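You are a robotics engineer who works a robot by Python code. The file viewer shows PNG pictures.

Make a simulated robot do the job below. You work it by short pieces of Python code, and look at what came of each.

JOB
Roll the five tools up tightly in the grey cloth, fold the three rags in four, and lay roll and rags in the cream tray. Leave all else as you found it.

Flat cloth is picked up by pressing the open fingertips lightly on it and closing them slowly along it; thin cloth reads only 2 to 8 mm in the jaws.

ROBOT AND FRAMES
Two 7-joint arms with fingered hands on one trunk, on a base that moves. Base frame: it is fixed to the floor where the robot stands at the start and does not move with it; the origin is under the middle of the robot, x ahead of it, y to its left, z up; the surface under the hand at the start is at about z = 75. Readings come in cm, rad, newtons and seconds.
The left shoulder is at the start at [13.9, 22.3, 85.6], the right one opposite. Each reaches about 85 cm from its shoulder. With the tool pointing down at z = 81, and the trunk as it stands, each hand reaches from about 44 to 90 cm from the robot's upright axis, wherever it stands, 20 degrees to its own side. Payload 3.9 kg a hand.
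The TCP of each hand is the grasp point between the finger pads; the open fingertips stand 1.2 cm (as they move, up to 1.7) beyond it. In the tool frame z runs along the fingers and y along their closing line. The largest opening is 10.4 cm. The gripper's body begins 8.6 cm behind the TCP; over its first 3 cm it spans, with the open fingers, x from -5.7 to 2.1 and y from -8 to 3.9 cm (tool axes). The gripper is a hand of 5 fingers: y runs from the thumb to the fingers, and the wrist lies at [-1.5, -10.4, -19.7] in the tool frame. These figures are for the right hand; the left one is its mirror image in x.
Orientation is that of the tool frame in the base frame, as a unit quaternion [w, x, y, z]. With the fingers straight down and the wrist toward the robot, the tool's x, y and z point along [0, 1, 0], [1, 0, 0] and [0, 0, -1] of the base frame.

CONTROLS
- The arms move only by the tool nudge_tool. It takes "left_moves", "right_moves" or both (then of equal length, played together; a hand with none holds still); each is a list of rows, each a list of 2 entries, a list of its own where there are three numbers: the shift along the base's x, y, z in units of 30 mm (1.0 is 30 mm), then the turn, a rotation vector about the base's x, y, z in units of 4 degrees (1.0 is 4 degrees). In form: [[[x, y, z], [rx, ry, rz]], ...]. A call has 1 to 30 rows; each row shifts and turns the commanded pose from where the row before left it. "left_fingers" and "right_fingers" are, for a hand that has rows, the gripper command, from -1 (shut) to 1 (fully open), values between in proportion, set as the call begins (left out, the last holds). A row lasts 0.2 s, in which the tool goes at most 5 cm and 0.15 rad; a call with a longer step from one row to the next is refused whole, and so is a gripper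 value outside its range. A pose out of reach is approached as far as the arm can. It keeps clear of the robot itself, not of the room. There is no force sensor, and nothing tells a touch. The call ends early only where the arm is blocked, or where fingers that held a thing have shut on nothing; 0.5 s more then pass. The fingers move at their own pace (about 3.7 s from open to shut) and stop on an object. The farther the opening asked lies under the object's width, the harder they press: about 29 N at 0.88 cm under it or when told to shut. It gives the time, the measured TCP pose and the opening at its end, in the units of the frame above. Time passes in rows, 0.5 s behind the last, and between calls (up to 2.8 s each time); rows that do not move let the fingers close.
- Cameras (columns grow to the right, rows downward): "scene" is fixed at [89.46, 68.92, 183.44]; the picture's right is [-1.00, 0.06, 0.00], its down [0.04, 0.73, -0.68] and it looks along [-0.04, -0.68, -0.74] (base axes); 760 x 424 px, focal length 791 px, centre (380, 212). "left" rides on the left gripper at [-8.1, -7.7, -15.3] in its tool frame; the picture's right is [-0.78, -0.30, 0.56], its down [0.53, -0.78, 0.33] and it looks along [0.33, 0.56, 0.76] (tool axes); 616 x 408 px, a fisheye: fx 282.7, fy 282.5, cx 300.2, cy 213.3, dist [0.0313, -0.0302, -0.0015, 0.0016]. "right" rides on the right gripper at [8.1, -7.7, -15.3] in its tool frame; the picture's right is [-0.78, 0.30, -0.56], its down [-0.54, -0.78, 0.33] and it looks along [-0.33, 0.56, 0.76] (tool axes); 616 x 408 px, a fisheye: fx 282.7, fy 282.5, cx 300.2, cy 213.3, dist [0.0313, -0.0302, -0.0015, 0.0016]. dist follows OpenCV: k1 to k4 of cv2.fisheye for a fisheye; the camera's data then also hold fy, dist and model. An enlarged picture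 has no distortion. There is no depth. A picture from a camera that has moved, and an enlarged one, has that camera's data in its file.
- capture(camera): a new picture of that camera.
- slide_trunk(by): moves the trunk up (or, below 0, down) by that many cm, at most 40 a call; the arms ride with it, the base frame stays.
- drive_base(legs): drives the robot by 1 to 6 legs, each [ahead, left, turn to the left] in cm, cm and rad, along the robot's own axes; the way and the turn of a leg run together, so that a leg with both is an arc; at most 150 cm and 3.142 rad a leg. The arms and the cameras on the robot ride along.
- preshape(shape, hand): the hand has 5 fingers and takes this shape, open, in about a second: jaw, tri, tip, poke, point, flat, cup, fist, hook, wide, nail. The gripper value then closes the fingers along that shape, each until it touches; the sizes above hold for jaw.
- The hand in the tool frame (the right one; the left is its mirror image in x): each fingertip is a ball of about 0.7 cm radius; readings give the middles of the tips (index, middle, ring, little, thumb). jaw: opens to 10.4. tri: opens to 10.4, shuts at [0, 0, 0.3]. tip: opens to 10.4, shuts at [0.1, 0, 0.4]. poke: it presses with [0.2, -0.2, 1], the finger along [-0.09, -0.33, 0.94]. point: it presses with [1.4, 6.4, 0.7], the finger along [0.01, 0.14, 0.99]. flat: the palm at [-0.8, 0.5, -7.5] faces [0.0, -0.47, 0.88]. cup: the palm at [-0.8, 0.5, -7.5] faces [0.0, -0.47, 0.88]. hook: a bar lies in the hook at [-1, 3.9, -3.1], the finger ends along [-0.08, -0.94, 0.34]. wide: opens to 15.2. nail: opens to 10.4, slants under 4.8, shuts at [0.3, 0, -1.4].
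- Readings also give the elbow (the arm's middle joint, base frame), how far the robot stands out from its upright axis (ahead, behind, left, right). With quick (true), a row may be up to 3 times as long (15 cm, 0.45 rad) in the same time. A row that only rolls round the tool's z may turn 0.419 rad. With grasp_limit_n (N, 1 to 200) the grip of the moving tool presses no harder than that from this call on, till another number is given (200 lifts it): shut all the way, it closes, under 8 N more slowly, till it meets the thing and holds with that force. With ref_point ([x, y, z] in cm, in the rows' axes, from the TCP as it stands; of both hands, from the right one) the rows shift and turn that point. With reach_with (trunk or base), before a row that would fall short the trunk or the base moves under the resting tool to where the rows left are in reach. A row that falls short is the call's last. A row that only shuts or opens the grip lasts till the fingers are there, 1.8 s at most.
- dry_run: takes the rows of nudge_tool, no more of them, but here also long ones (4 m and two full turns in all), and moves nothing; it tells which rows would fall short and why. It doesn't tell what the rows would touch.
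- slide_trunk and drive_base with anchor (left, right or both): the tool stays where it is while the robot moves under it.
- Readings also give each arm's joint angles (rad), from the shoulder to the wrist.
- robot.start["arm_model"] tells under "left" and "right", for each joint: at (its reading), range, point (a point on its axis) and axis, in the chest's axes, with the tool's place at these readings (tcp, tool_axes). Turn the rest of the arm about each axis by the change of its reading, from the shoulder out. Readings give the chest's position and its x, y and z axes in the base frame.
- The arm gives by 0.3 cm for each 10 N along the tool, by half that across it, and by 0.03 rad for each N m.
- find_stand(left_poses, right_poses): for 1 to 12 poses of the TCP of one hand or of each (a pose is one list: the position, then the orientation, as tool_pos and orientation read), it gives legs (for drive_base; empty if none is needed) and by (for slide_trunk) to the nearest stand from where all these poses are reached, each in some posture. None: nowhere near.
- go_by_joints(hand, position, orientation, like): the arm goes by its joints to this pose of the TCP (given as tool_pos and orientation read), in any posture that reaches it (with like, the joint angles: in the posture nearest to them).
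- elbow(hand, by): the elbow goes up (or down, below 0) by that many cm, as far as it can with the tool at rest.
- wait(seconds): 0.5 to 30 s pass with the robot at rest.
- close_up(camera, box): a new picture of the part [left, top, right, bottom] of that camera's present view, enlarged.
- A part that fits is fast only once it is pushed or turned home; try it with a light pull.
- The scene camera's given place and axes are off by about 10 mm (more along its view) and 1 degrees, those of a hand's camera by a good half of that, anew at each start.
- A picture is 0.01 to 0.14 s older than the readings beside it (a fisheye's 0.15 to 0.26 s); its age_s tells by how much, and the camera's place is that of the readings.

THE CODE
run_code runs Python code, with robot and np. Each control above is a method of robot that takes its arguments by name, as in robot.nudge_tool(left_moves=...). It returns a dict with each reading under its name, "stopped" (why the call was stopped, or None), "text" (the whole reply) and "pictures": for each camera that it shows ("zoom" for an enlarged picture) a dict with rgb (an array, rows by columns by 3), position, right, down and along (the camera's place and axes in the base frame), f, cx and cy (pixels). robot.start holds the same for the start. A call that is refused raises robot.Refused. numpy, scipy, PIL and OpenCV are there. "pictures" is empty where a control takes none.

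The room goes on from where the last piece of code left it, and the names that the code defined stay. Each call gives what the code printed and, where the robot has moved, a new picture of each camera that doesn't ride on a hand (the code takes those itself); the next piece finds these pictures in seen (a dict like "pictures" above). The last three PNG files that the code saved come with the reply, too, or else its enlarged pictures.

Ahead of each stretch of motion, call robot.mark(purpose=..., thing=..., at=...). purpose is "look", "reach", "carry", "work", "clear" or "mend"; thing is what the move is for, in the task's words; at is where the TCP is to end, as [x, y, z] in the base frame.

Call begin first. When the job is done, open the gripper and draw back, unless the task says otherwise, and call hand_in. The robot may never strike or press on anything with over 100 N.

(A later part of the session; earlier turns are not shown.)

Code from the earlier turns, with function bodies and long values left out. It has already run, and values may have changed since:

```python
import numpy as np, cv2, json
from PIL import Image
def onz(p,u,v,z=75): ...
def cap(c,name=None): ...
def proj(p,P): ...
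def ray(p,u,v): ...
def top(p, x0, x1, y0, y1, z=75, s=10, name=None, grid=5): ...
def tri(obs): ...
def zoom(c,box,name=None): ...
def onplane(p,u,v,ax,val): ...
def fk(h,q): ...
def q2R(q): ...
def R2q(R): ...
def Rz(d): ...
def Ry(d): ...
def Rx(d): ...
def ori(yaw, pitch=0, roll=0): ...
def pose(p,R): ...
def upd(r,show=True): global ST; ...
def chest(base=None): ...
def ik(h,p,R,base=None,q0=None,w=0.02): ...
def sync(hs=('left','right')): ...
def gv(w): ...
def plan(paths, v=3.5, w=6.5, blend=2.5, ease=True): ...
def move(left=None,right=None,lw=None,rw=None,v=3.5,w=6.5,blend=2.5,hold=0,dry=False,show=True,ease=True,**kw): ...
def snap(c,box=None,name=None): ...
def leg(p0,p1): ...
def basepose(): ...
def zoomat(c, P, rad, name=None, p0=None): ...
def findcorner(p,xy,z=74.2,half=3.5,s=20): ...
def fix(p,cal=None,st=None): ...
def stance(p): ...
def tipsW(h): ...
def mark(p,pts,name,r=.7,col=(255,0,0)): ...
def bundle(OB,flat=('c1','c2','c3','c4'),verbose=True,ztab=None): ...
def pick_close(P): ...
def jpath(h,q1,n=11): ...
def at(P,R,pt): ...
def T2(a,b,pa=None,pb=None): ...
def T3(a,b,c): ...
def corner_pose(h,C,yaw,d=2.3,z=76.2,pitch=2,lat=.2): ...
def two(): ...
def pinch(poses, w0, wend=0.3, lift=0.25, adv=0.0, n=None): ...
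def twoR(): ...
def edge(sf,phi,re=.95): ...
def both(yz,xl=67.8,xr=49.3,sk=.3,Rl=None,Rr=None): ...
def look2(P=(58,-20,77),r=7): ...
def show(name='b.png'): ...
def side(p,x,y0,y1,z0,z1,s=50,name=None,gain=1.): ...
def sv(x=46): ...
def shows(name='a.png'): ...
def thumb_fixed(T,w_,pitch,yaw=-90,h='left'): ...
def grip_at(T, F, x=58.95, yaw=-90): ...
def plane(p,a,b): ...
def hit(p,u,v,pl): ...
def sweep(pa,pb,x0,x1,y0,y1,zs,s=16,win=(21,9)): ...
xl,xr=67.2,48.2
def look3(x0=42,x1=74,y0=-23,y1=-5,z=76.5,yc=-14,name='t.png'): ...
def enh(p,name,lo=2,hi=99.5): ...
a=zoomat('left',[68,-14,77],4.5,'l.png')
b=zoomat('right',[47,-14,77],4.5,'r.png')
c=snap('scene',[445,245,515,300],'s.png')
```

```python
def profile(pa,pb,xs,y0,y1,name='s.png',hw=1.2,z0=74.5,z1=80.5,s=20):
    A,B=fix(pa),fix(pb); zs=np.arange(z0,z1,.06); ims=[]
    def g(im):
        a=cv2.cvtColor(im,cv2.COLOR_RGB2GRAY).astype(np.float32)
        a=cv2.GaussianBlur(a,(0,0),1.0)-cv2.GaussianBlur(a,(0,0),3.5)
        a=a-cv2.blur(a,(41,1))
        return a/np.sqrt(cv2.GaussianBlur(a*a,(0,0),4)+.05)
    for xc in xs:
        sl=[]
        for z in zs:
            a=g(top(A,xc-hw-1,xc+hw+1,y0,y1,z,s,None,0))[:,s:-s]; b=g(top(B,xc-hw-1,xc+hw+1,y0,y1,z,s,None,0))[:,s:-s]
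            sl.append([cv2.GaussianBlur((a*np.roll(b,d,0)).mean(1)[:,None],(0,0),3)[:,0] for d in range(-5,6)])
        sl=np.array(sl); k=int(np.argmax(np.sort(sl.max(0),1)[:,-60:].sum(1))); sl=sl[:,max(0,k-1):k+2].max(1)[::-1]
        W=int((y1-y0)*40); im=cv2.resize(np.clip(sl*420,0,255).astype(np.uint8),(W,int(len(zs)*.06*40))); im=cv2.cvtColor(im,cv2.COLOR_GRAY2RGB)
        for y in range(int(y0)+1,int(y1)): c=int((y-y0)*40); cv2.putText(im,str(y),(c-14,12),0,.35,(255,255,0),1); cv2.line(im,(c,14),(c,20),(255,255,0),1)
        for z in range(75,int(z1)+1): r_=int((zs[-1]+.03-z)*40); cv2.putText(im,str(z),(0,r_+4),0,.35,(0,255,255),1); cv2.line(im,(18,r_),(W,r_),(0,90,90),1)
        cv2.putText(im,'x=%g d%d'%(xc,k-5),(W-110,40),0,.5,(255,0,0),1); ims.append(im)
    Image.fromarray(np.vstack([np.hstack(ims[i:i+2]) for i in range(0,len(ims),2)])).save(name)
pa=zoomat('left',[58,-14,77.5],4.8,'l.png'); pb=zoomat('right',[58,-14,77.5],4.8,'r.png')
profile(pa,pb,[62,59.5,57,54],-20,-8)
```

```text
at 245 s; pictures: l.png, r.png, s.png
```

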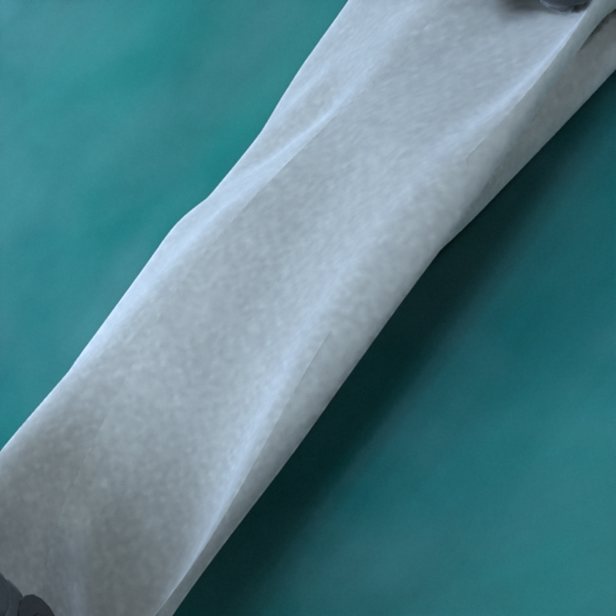

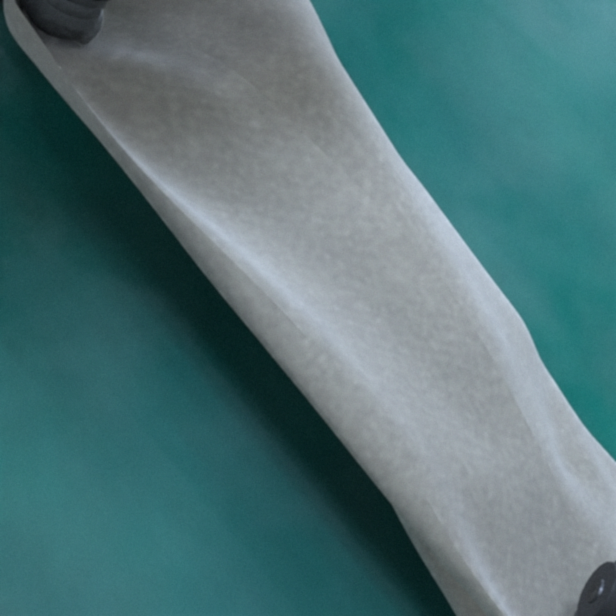

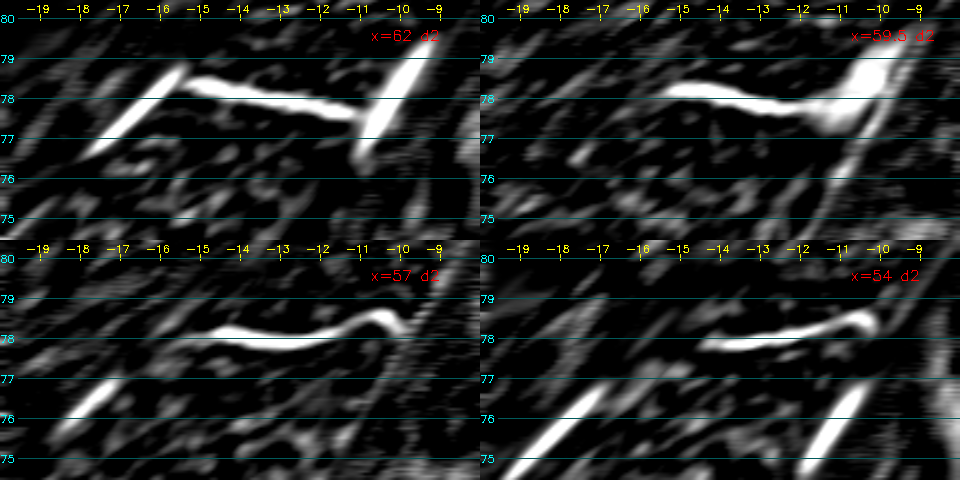

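```python
robot.mark(purpose='work',thing='grey cloth',at=[xl,-9.2,76.9])
move(left=[(np.array([xl,-9.9,77.9]),None),(np.array([xl,-9.2,76.9]),None)],right=[(np.array([xr,-9.7,77.8]),None),(np.array([xr,-9.0,76.8]),None)],v=.6,blend=.8)
pc,pl,pr=look3(y0=-21,y1=-3,yc=-12.5)
pa=zoomat('left',[58,-12.5,77.5],4.5); pb=zoomat('right',[58,-12.5,77.5],4.5)
profile(pa,pb,[62,59.5,57,54],-19,-7,name='s.png')
```

```text
t 246.5 left [67.15, -9.18, 76.74] err [-0.05  0.02 -0.16] [-0.1 -0.2  0.2] w 0.0 q [ 1.5  0.7 -2.   2.2  0.5 -1.   1.5] el [100.7, 2.4, 107.6]
t 246.5 right [48.2, -8.97, 76.83] err [0.   0.03 0.03] [ 0.  -0.2 -0. ] w 0.0 q [ 1.5  0.8 -2.   2.2  0.5 -1.   1.4] el [14.9, 3.3, 108.2]
at 246 s; pictures: scene, r.png, t.png, s.png
```

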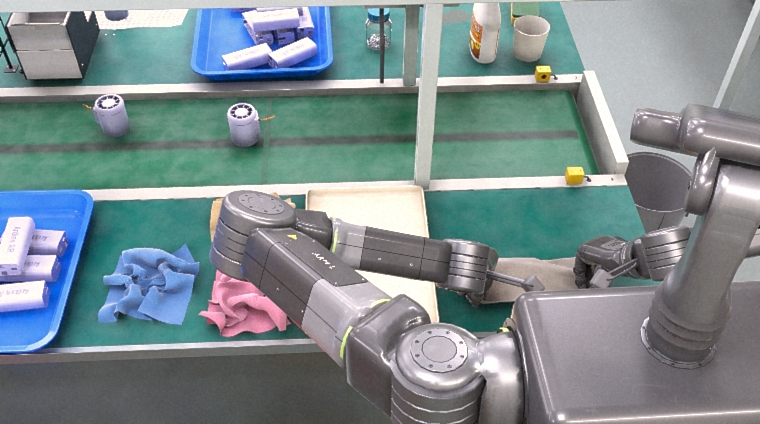

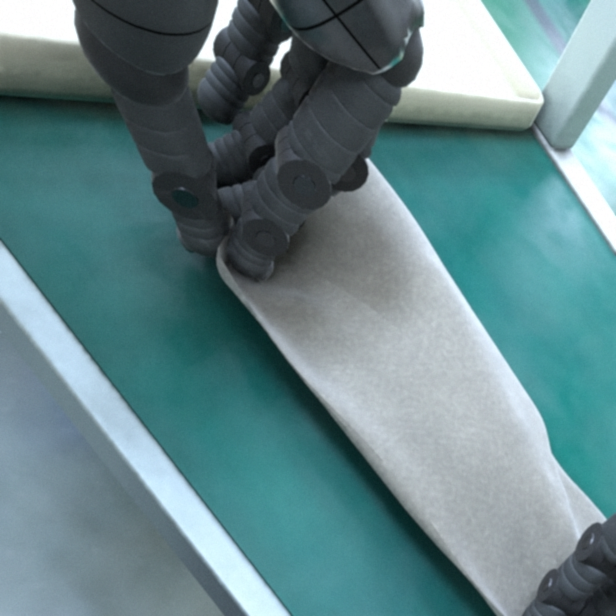

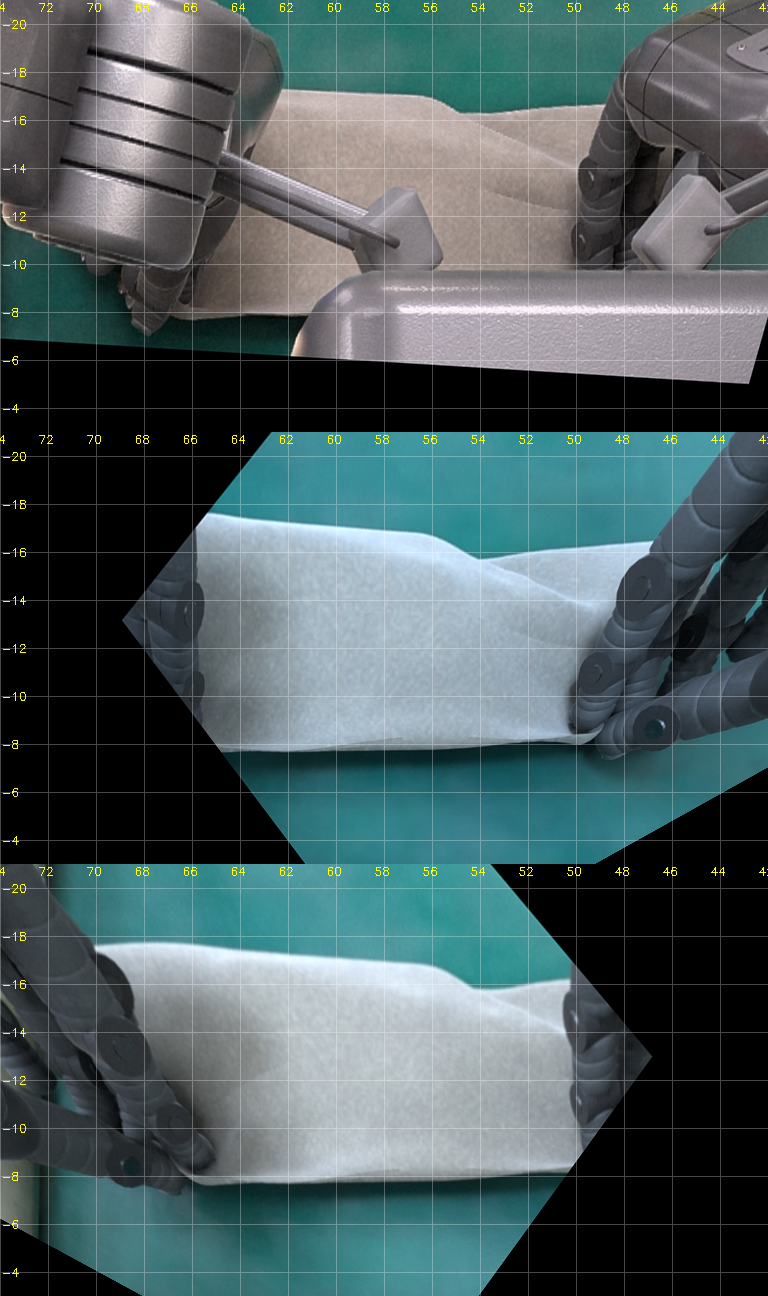

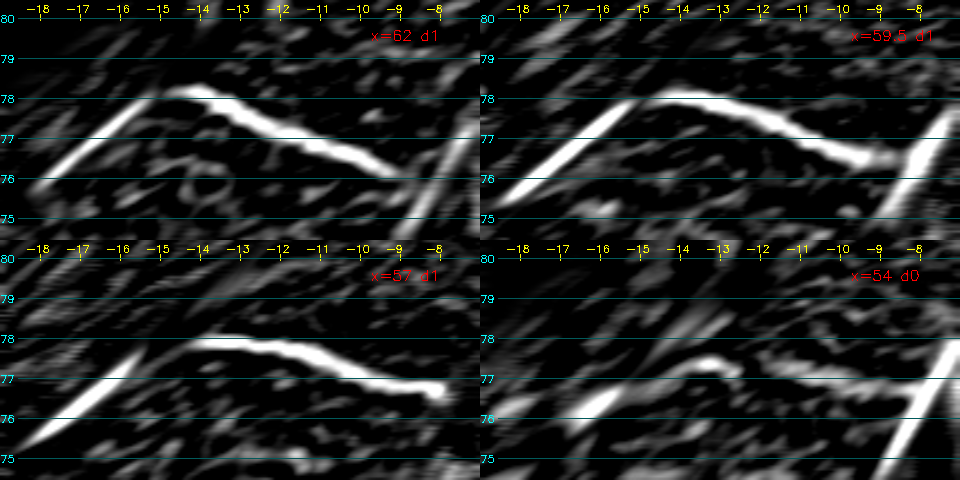

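```python
RL=ori(-113,-12); RR=ori(-67,-12)
fL=np.array([.3,2.25,.4]); fR=np.array([-.25,2.25,.4])
robot.mark(purpose='work',thing='grey cloth',at=at([66.9,-10.4,76.9],RL,fL)[0].tolist())
move(left=[at([66.9,-10.4,76.9],RL,fL)],right=[at([48.3,-10.4,76.9],RR,fR)],lw=3.0,rw=3.0,v=.5,w=2.6,hold=1)
print(tipsW('left').round(2)); print(tipsW('right').round(2))
pc,pl,pr=look3(y0=-21,y1=-3,yc=-11.5)
```

```text
t 248.1 left [67.42, -8.35, 77.64] err [-0.03 -0.02 -0.12] [-0.2  0.   0. ] w 2.85 q [ 1.6  0.7 -2.   2.1  0.9 -1.   1.3] el [99.1, 0.9, 110.3]
t 248.1 right [47.71, -8.35, 77.84] err [0.01 0.   0.08] [-0.1  0.  -0. ] w 2.88 q [ 1.6  0.7 -2.   2.1  0.9 -1.   1.3] el [16.5, 1.7, 111.3]
[[ 66.07 -10.08  76.83]
 [ 67.6  -10.75  76.79]
 [ 69.1  -11.41  77.26]
 [ 70.25 -12.46  78.23]
 [ 68.38  -6.27  77.74]]
[[ 49.09  -9.97  76.94]
 [ 47.51 -10.73  77.03]
 [ 46.1  -11.37  77.27]
 [ 44.81 -12.42  78.54]
 [ 46.85  -6.2   77.97]]
at 248 s; pictures: scene, l.png, r.png, t.png
```

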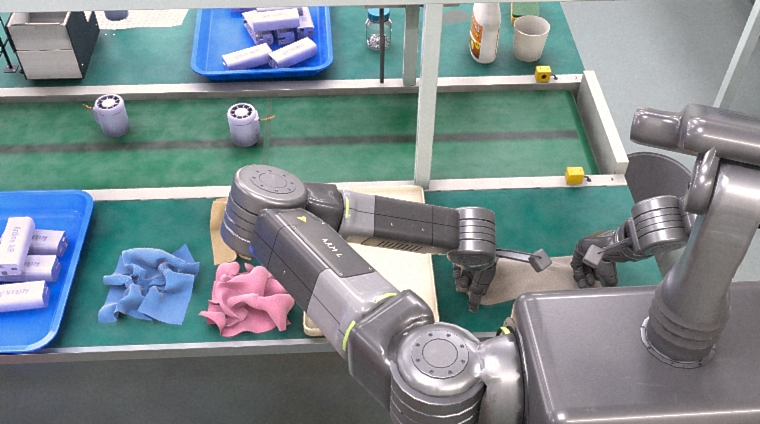

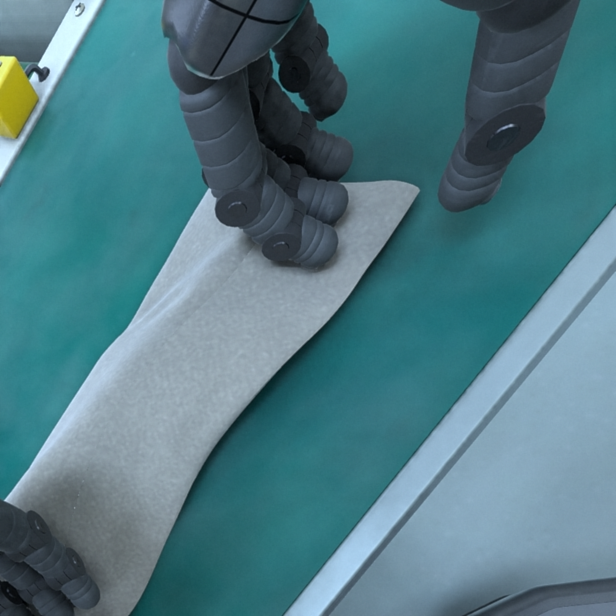

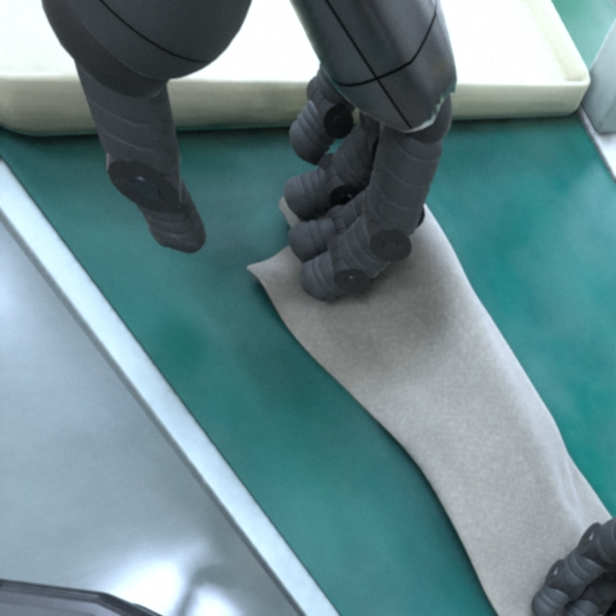

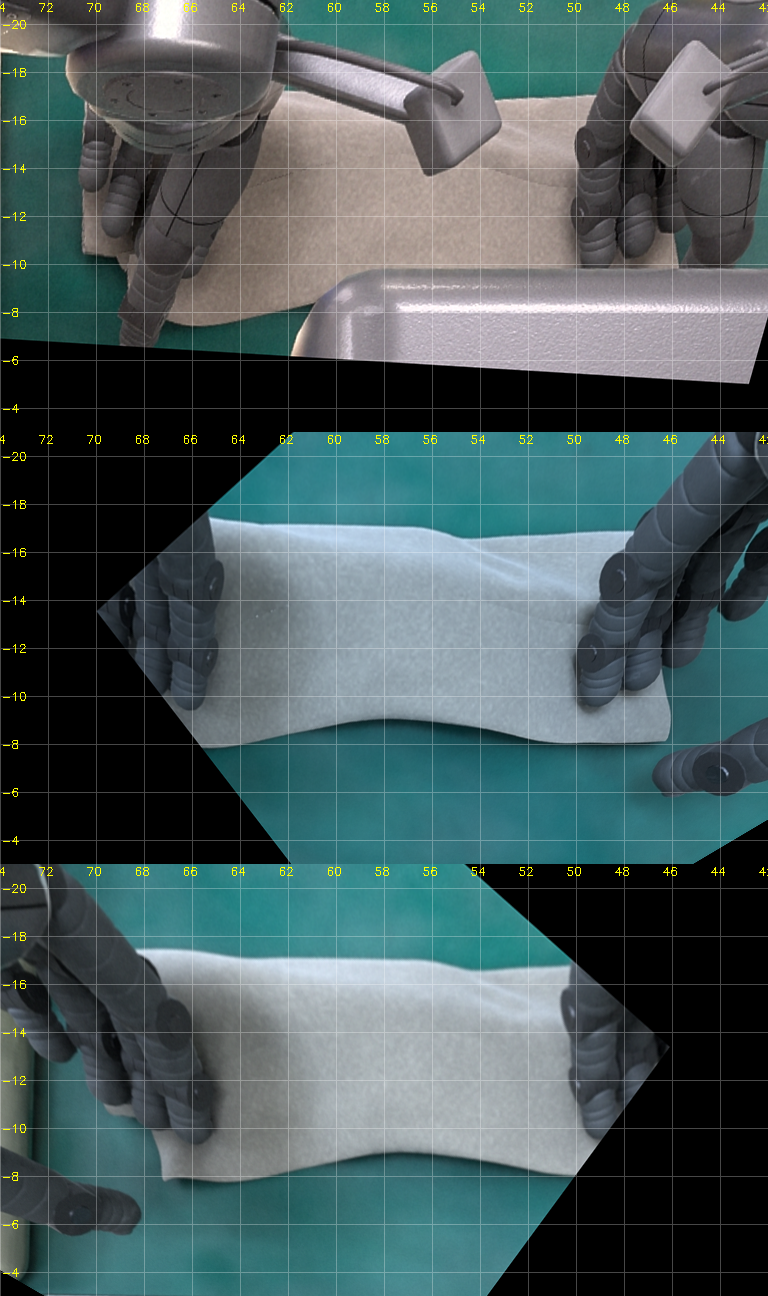

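```python
robot.mark(purpose='work',thing='grey cloth',at=at([66.7,-7.0,76.0],RL,fL)[0].tolist())
L=[[66.7,-10.9,76.9],[66.7,-10.8,76.25],[66.8,-9.2,76.08],[66.9,-7.0,76.0]]
Rr=[[46.9,-12.1,76.9],[46.9,-12.0,76.1],[46.9,-9.6,75.95],[46.9,-7.2,75.87]]
move(left=[at(p,RL,fL) for p in L],right=[at(p,RR,fR) for p in Rr],v=.6,blend=.3)
print(tipsW('left').round(2)); print(tipsW('right').round(2))
pc,pl,pr=look3(y0=-20,y1=-2,yc=-10.5)
```

```text
t 251.5 left [67.42, -4.9, 76.75] err [-0.03  0.03 -0.11] [-0.2  0.   0. ] w 2.88 q [ 1.6  0.7 -2.   2.2  0.8 -1.1  1.4] el [99.4, 1.3, 109.3]
t 251.5 right [46.25, -5.19, 76.79] err [-0.05 -0.04  0.06] [-0.1  0.  -0. ] w 2.89 q [ 1.6  0.8 -2.1  2.2  0.8 -1.   1.3] el [14.8, 3.1, 110.3]
[[65.99 -6.51 75.87]
 [67.6  -7.3  75.9 ]
 [69.1  -7.96 76.37]
 [70.25 -9.01 77.34]
 [68.38 -2.82 76.85]]
[[47.63 -6.81 75.89]
 [46.05 -7.57 75.98]
 [44.64 -8.21 76.22]
 [43.35 -9.26 77.49]
 [45.39 -3.04 76.92]]
at 252 s; pictures: scene, l.png, r.png, t.png
```

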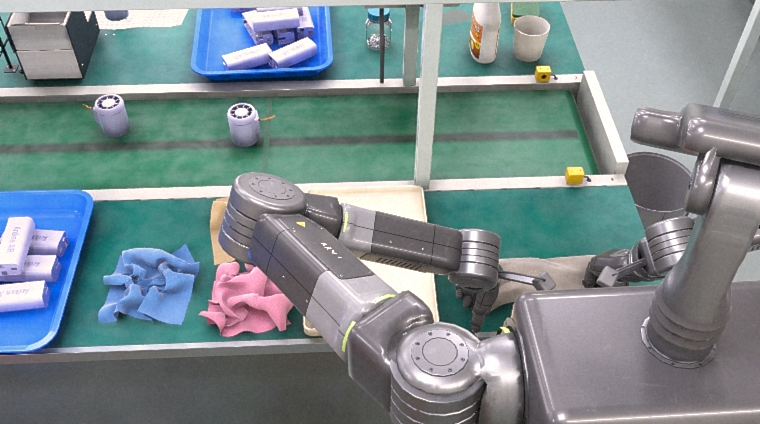

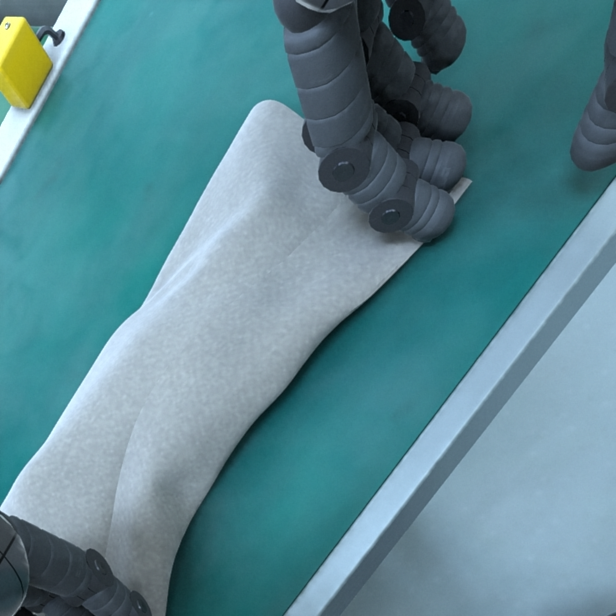

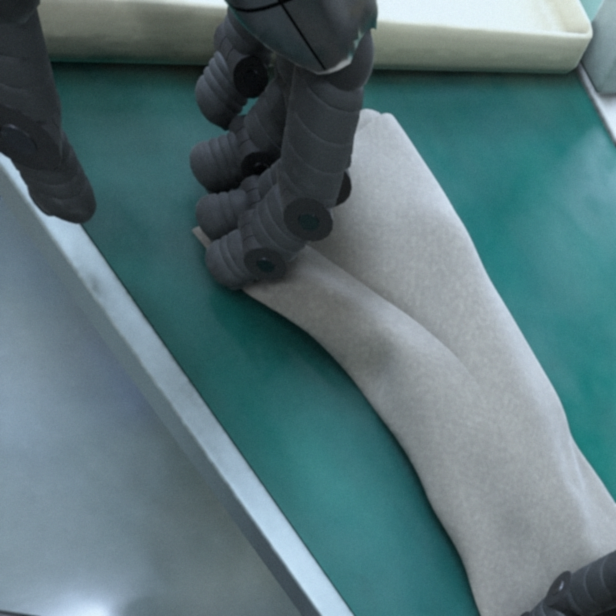

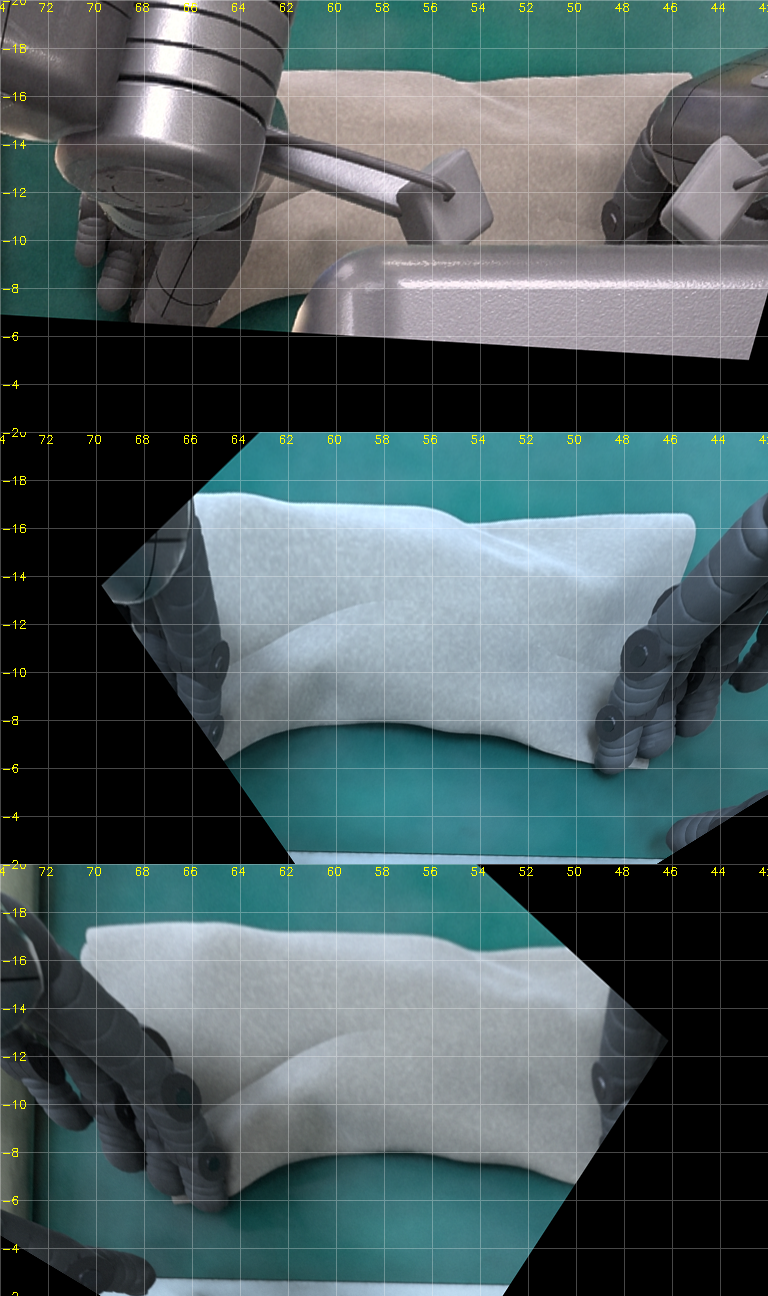

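```python
pa=zoomat('left',[58,-11.5,77],4.6,'l.png'); pb=zoomat('right',[58,-11.5,77],4.6,'r.png')
profile(pa,pb,[62,60,58,55],-18,-6,name='s.png',hw=.9)
```

```text
at 252 s; pictures: l.png, r.png, s.png
```

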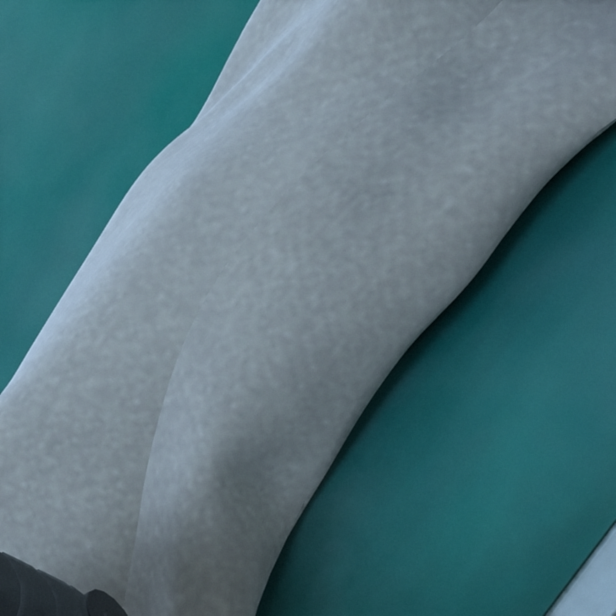

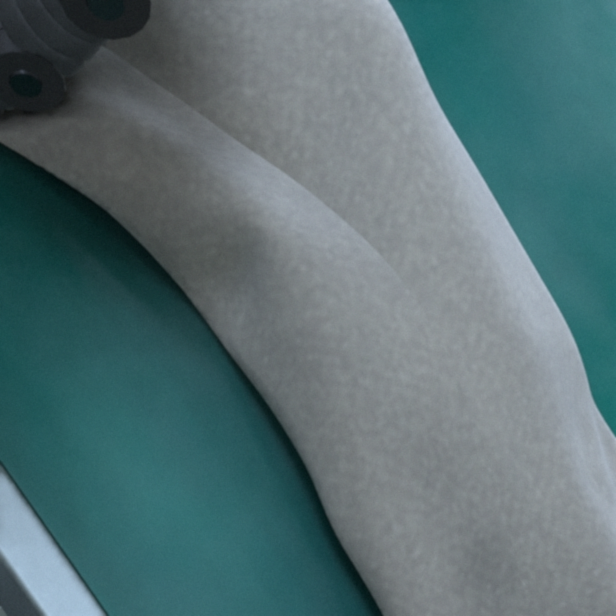

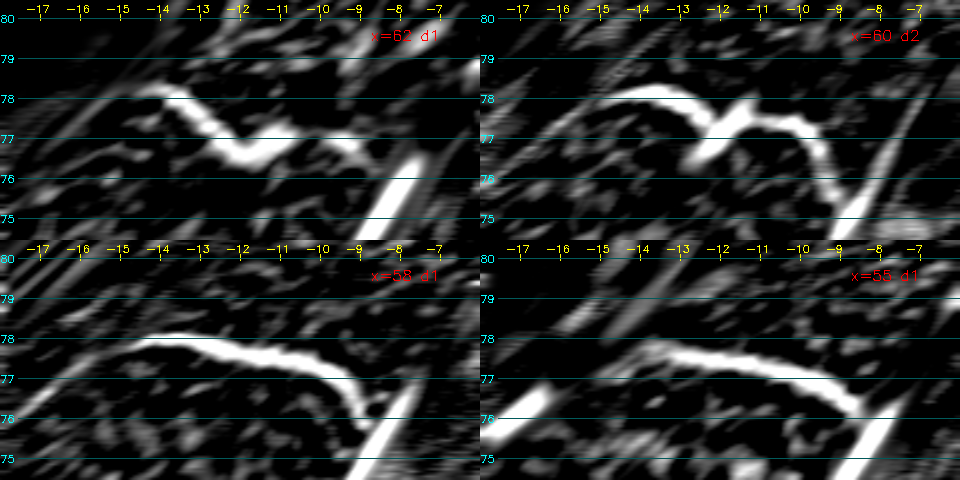

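```python
RLa=ori(-100,8); RLb=ori(-100,-12)
robot.mark(purpose='reach',thing='grey cloth',at=at([62.7,-11.9,77.6],RLa,fL)[0].tolist())
L=[at([66.3,-7.0,78.2],RL,fL),at([63.2,-11.0,79.6],ori(-103,3),fL),at([62.7,-11.9,78.4],RLa,fL),at([62.7,-11.9,77.6],RLa,fL)]
Rr=[at([46.7,-7.0,78.0],RR,fR),(np.array([43.5,-9.0,80.0]),ori(-67,-2)),(np.array([42.5,-11,80.0]),ori(-67,2)),(np.array([42.2,-11.5,80.0]),ori(-67,2))]
move(left=L,right=Rr,v=1.2,blend=1)
print(tipsW('left').round(2))
pr=zoomat('right',[61,-10.5,77],5,'r.png'); pl=zoomat('left',[59,-10.5,77],5,'l.png')
```

```text
t 254.3 left [62.72, -9.57, 77.58] err [-0.08  0.03 -0.1 ] [-0.2 -0.1  0. ] w 2.87 q [ 1.4  0.5 -2.   2.2  0.3 -1.4  1.8] el [95.0, -0.7, 105.3]
t 254.3 right [42.16, -11.52, 80.05] err [-0.04 -0.02  0.05] [ 0.2 -0.3  0.2] w 2.89 q [ 1.6  1.  -2.   2.2  0.6 -0.8  1.3] el [10.2, 7.9, 111.2]
[[ 61.66 -11.64  77.45]
 [ 63.4  -12.03  77.52]
 [ 65.04 -12.18  77.97]
 [ 66.46 -12.58  79.05]
 [ 63.17  -7.43  76.89]]
at 255 s; pictures: scene, r.png, l.png
```

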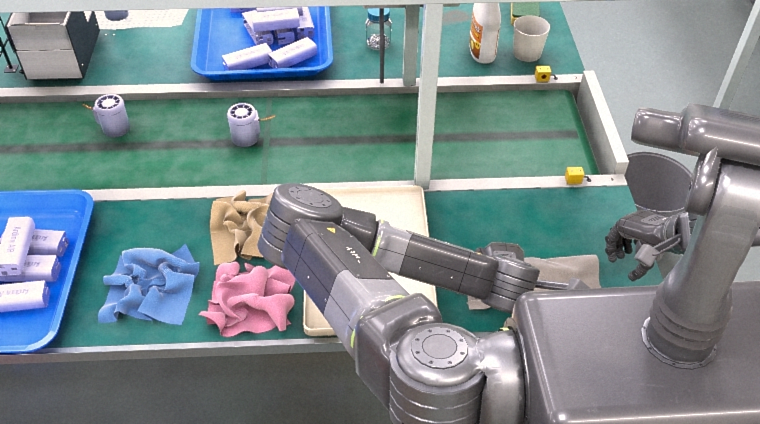

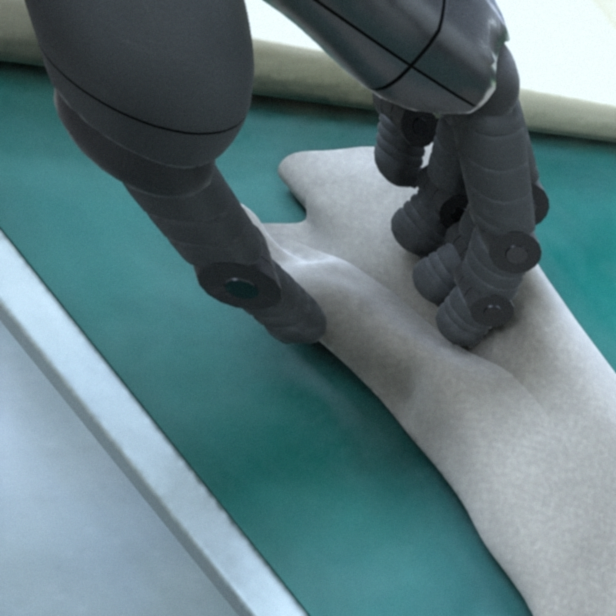

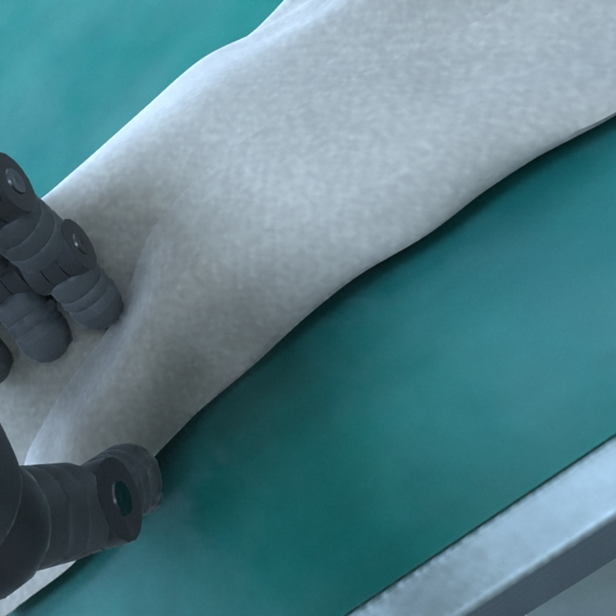

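```python
robot.mark(purpose='work',thing='grey cloth',at=at([62.5,-6.0,76.02],RLb,fL)[0].tolist())
L=[at([62.7,-10.6,77.25],ori(-100,1),fL),at([62.6,-9.0,76.55],ori(-100,-6),fL),at([62.5,-7.6,76.12],ori(-100,-10),fL),at([62.5,-6.0,76.02],RLb,fL)]
move(left=L,v=.6,blend=.5,w=3)
print(tipsW('left').round(2))
pr=zoomat('right',[59,-8.5,76],7,'r.png'); pl=zoomat('left',[57,-8.5,76],5,'l.png')
```

```text
t 257.8 left [62.46, -3.84, 76.77] err [-0.11  0.02 -0.11] [-0.1  0.  -0. ] w 3.09 q [ 1.5  0.5 -1.9  2.2  0.8 -1.3  1.7] el [94.0, -1.5, 106.7]
[[61.51 -5.77 76.01]
 [63.17 -6.15 75.89]
 [64.78 -6.45 76.39]
 [66.14 -7.21 77.35]
 [62.93 -1.6  76.87]]
at 258 s; pictures: scene, r.png, l.png
```

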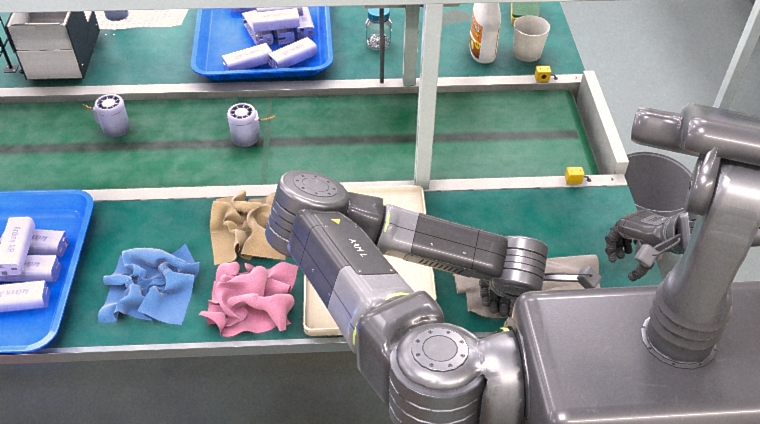

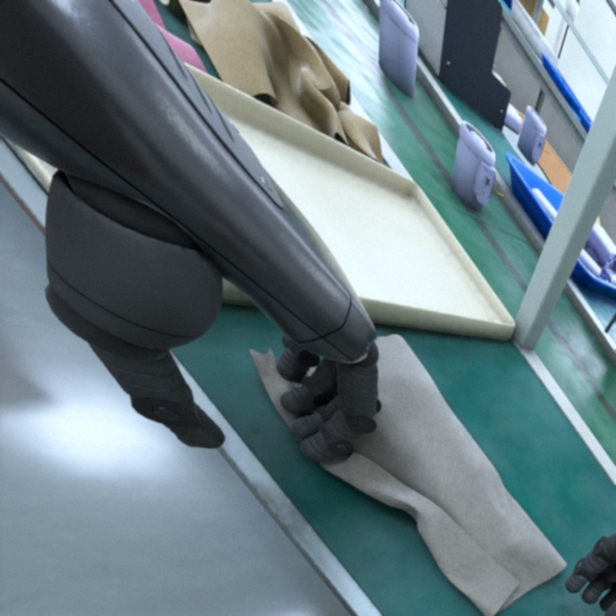

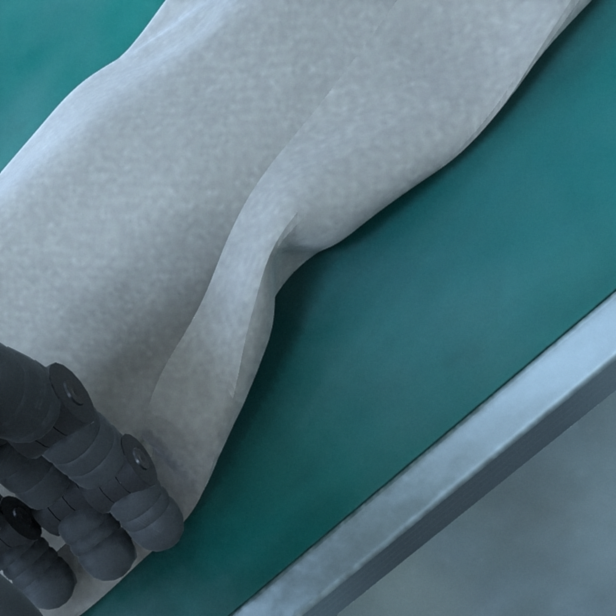

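```python
pa=zoomat('left',[54,-9.5,76.5],5.2,'l.png'); pb=zoomat('right',[54,-9.5,76.5],5.2,'r.png')
Image.fromarray(np.vstack([top(fix(q),43,65,-18,-2,76.3,32,None,grid=2) for q in(pa,pb)])).save('t.png')
profile(pa,pb,[58,56,54,51],-17,-5,name='s.png',hw=.9)
```

```text
at 258 s; pictures: r.png, t.png, s.png
```

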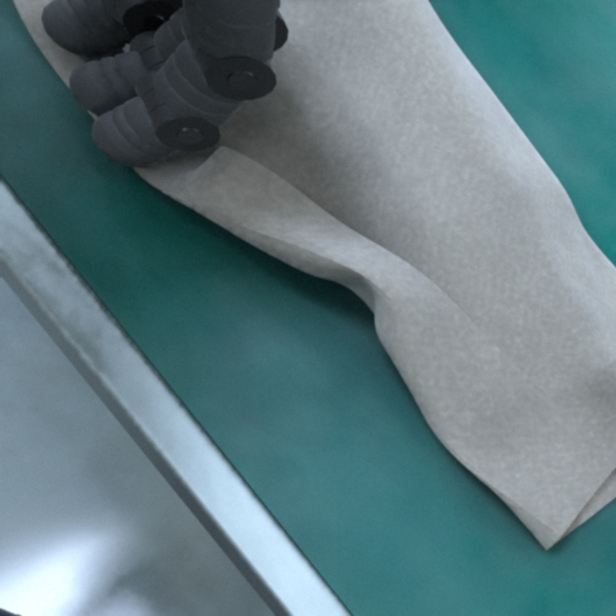

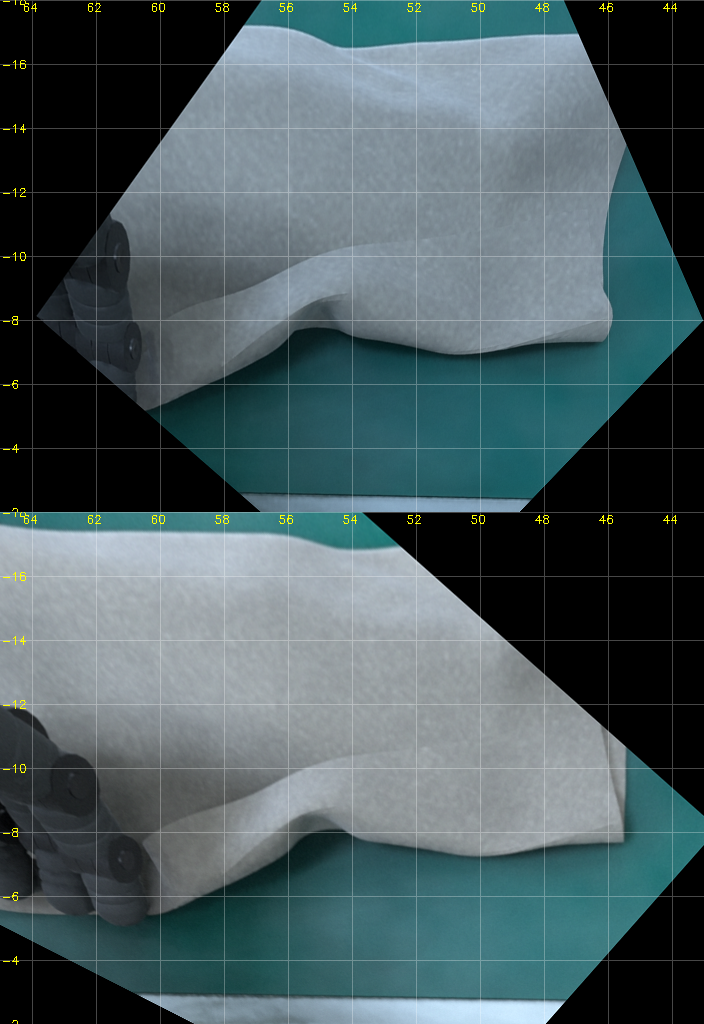

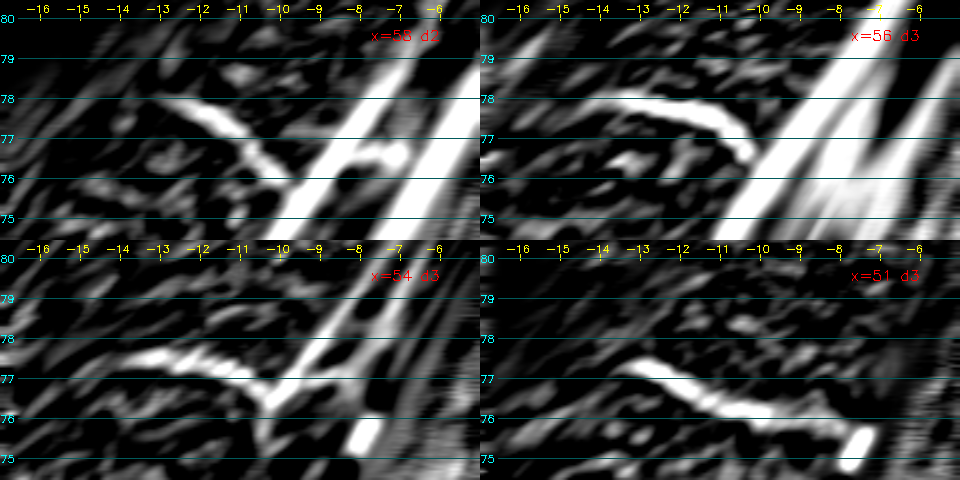

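```python
RLa=ori(-92,6); RLb=ori(-92,-12)
robot.mark(purpose='work',thing='grey cloth',at=at([54.2,-4.0,75.98],RLb,fL)[0].tolist())
L=[at([62.2,-4.4,76.02],ori(-100,-12),fL),at([61,-4.2,78.2],ori(-99,-10),fL),at([56,-8.8,79.6],ori(-94,2),fL),at([54.2,-10.4,78.4],RLa,fL),at([54.2,-10.2,77.6],RLa,fL)]
Rr=[(np.array([38.5,-14,80.0]),ori(-62,4)),(np.array([34.5,-17,79.5]),ori(-56,6)),(np.array([30.5,-20,78.0]),ori(-50,8)),(np.array([29.2,-21,76.5]),ori(-48,9)),(np.array([29,-21.2,76.3]),ori(-48,9))]
move(left=L,right=Rr,v=[1.2,1.5,2,1.2,.6],blend=.8)
L=[at([54.2,-9.3,76.8],ori(-92,-2),fL),at([54.2,-8.2,76.15],ori(-92,-8),fL),at([54.2,-6.5,76.03],RLb,fL),at([54.2,-4.0,75.98],RLb,fL)]
move(left=L,v=.65,blend=.5,w=3)
print(tipsW('left').round(2))
pr=zoomat('right',[55,-9,76],8,'r.png'); pl=zoomat('left',[50,-8.5,76],5,'l.png')
```

```text
t 262.0 left [53.93, -7.93, 77.58] err [-0.05 -0.02 -0.18] [-0.1 -0.4 -0. ] w 3.09 q [ 1.4  0.2 -1.9  2.   0.5 -1.6  2. ] el [83.9, -3.7, 104.3]
t 262.0 right [29.03, -21.25, 76.4] err [ 0.03 -0.05  0.1 ] [ 0.1 -0.1 -0. ] w 2.89 q [ 1.5  1.1 -1.9  1.6  2.  -0.3 -0.6] el [7.7, 11.9, 108.9]
t 265.0 left [53.92, -1.84, 76.68] err [-0.05  0.03 -0.16] [-0.2 -0.2 -0.1] w 3.09 q [ 1.4  0.2 -1.8  2.   0.8 -1.6  1.9] el [84.5, -3.5, 103.7]
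[[53.29 -3.85 75.82]
 [54.94 -4.03 75.8 ]
 [56.58 -4.11 76.31]
 [58.03 -4.67 77.28]
 [54.07  0.44 76.78]]
at 265 s; pictures: scene, r.png, l.png
```

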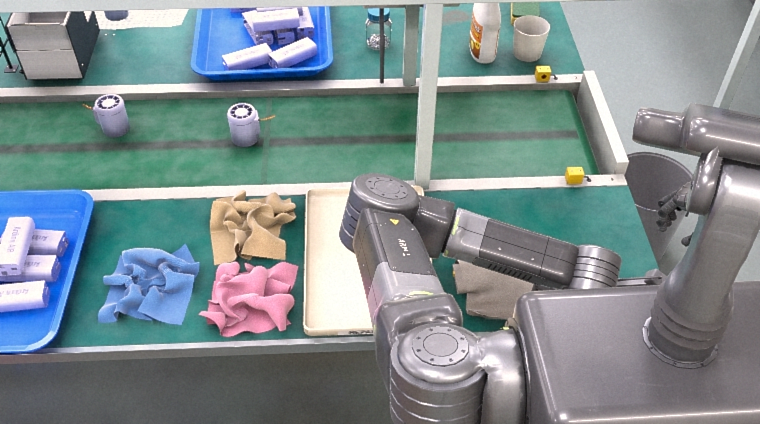

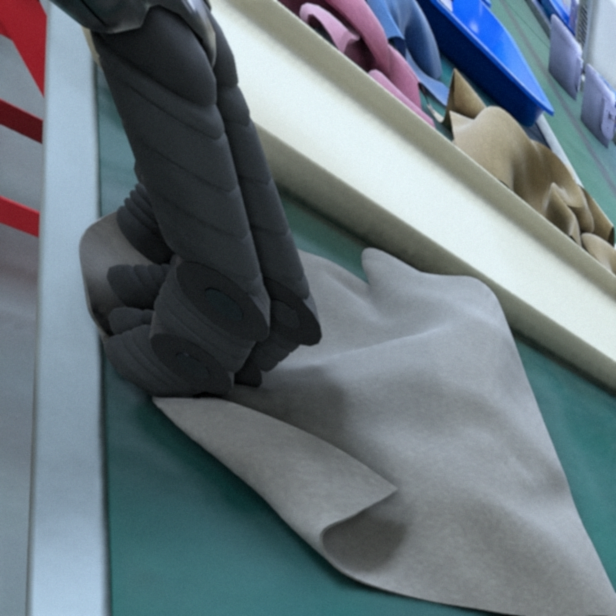

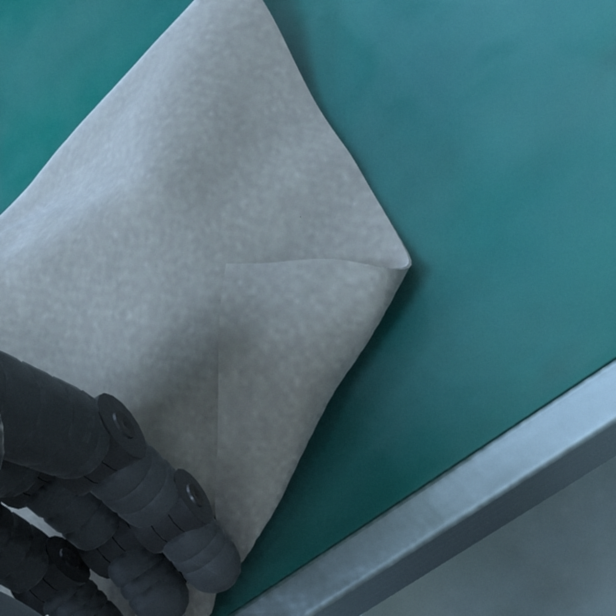

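```python
robot.mark(purpose='reach',thing='roll',at=[58.5,-13.6,81.5])
L=[at([54.3,-3.4,77.6],RLb,fL),(np.array([56,-6,82.0]),ori(-91,-6)),(np.array([58.5,-13.6,81.5]),ori(-90,0))]
move(left=L,lw=9.0,v=[1.0,1.6,1.6],blend=1.2,hold=2)
pr=zoomat('right',[56,-11,76],9,'r.png'); pl=zoomat('left',[56,-11,76],8,'l.png')
pc=snap('scene',[430,200,610,330],'s.png')
```

```text
t 268.5 left [58.48, -13.59, 81.3] err [-0.02  0.01 -0.2 ] [ 0.  -0.2  0.1] w 9.18 q [ 1.5  0.3 -1.8  1.9  0.7 -1.5  1.8] el [89.6, -3.3, 107.9]
at 269 s; pictures: scene, r.png, l.png, s.png
```

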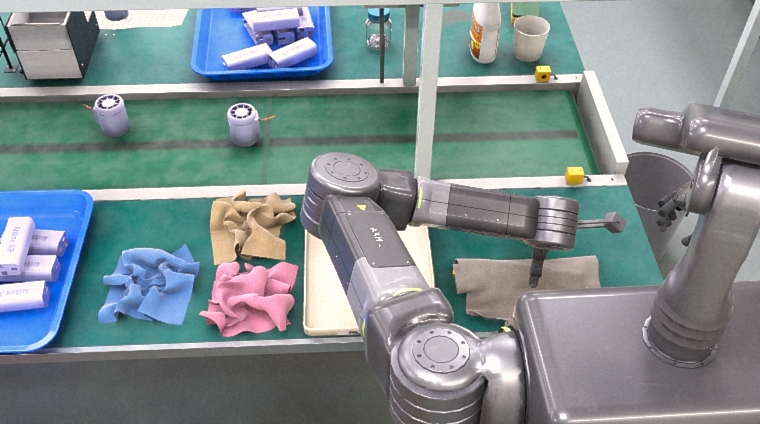

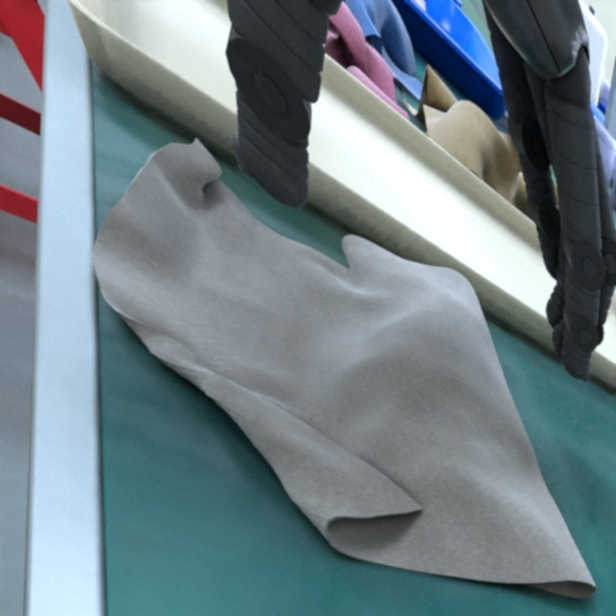

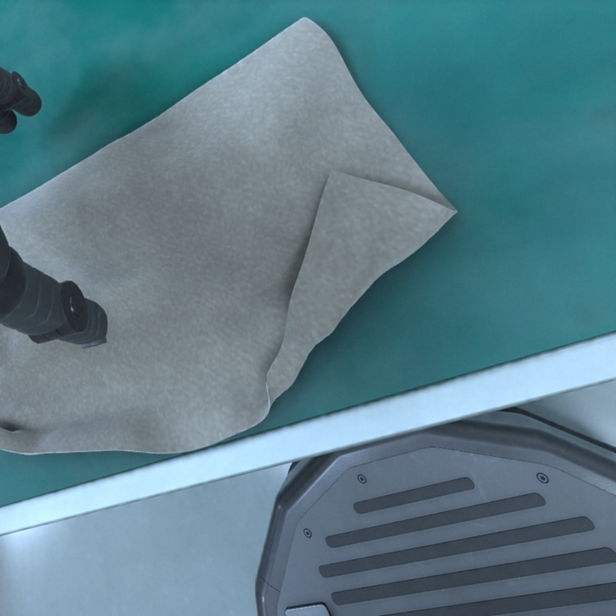

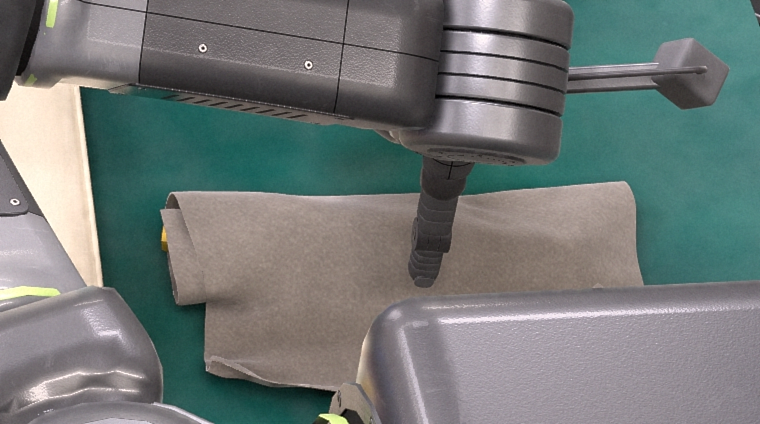

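```python
a=snap('scene',[444,250,484,280],'s.png')
print(onz(fix(pc),163,238,76), onz(fix(pc),163,238,75.3))
b=zoomat('left',[68,-13,76],5,'l.png')
Image.fromarray(top(fix(pc),42,76,-22,-2,76,24,None,grid=2)).save('t.png')
```

```text
[ 70.53198465 -14.82141142  76.        ] [ 70.40598596 -15.36307474  75.3       ]
at 269 s; pictures: s.png, l.png, t.png
```

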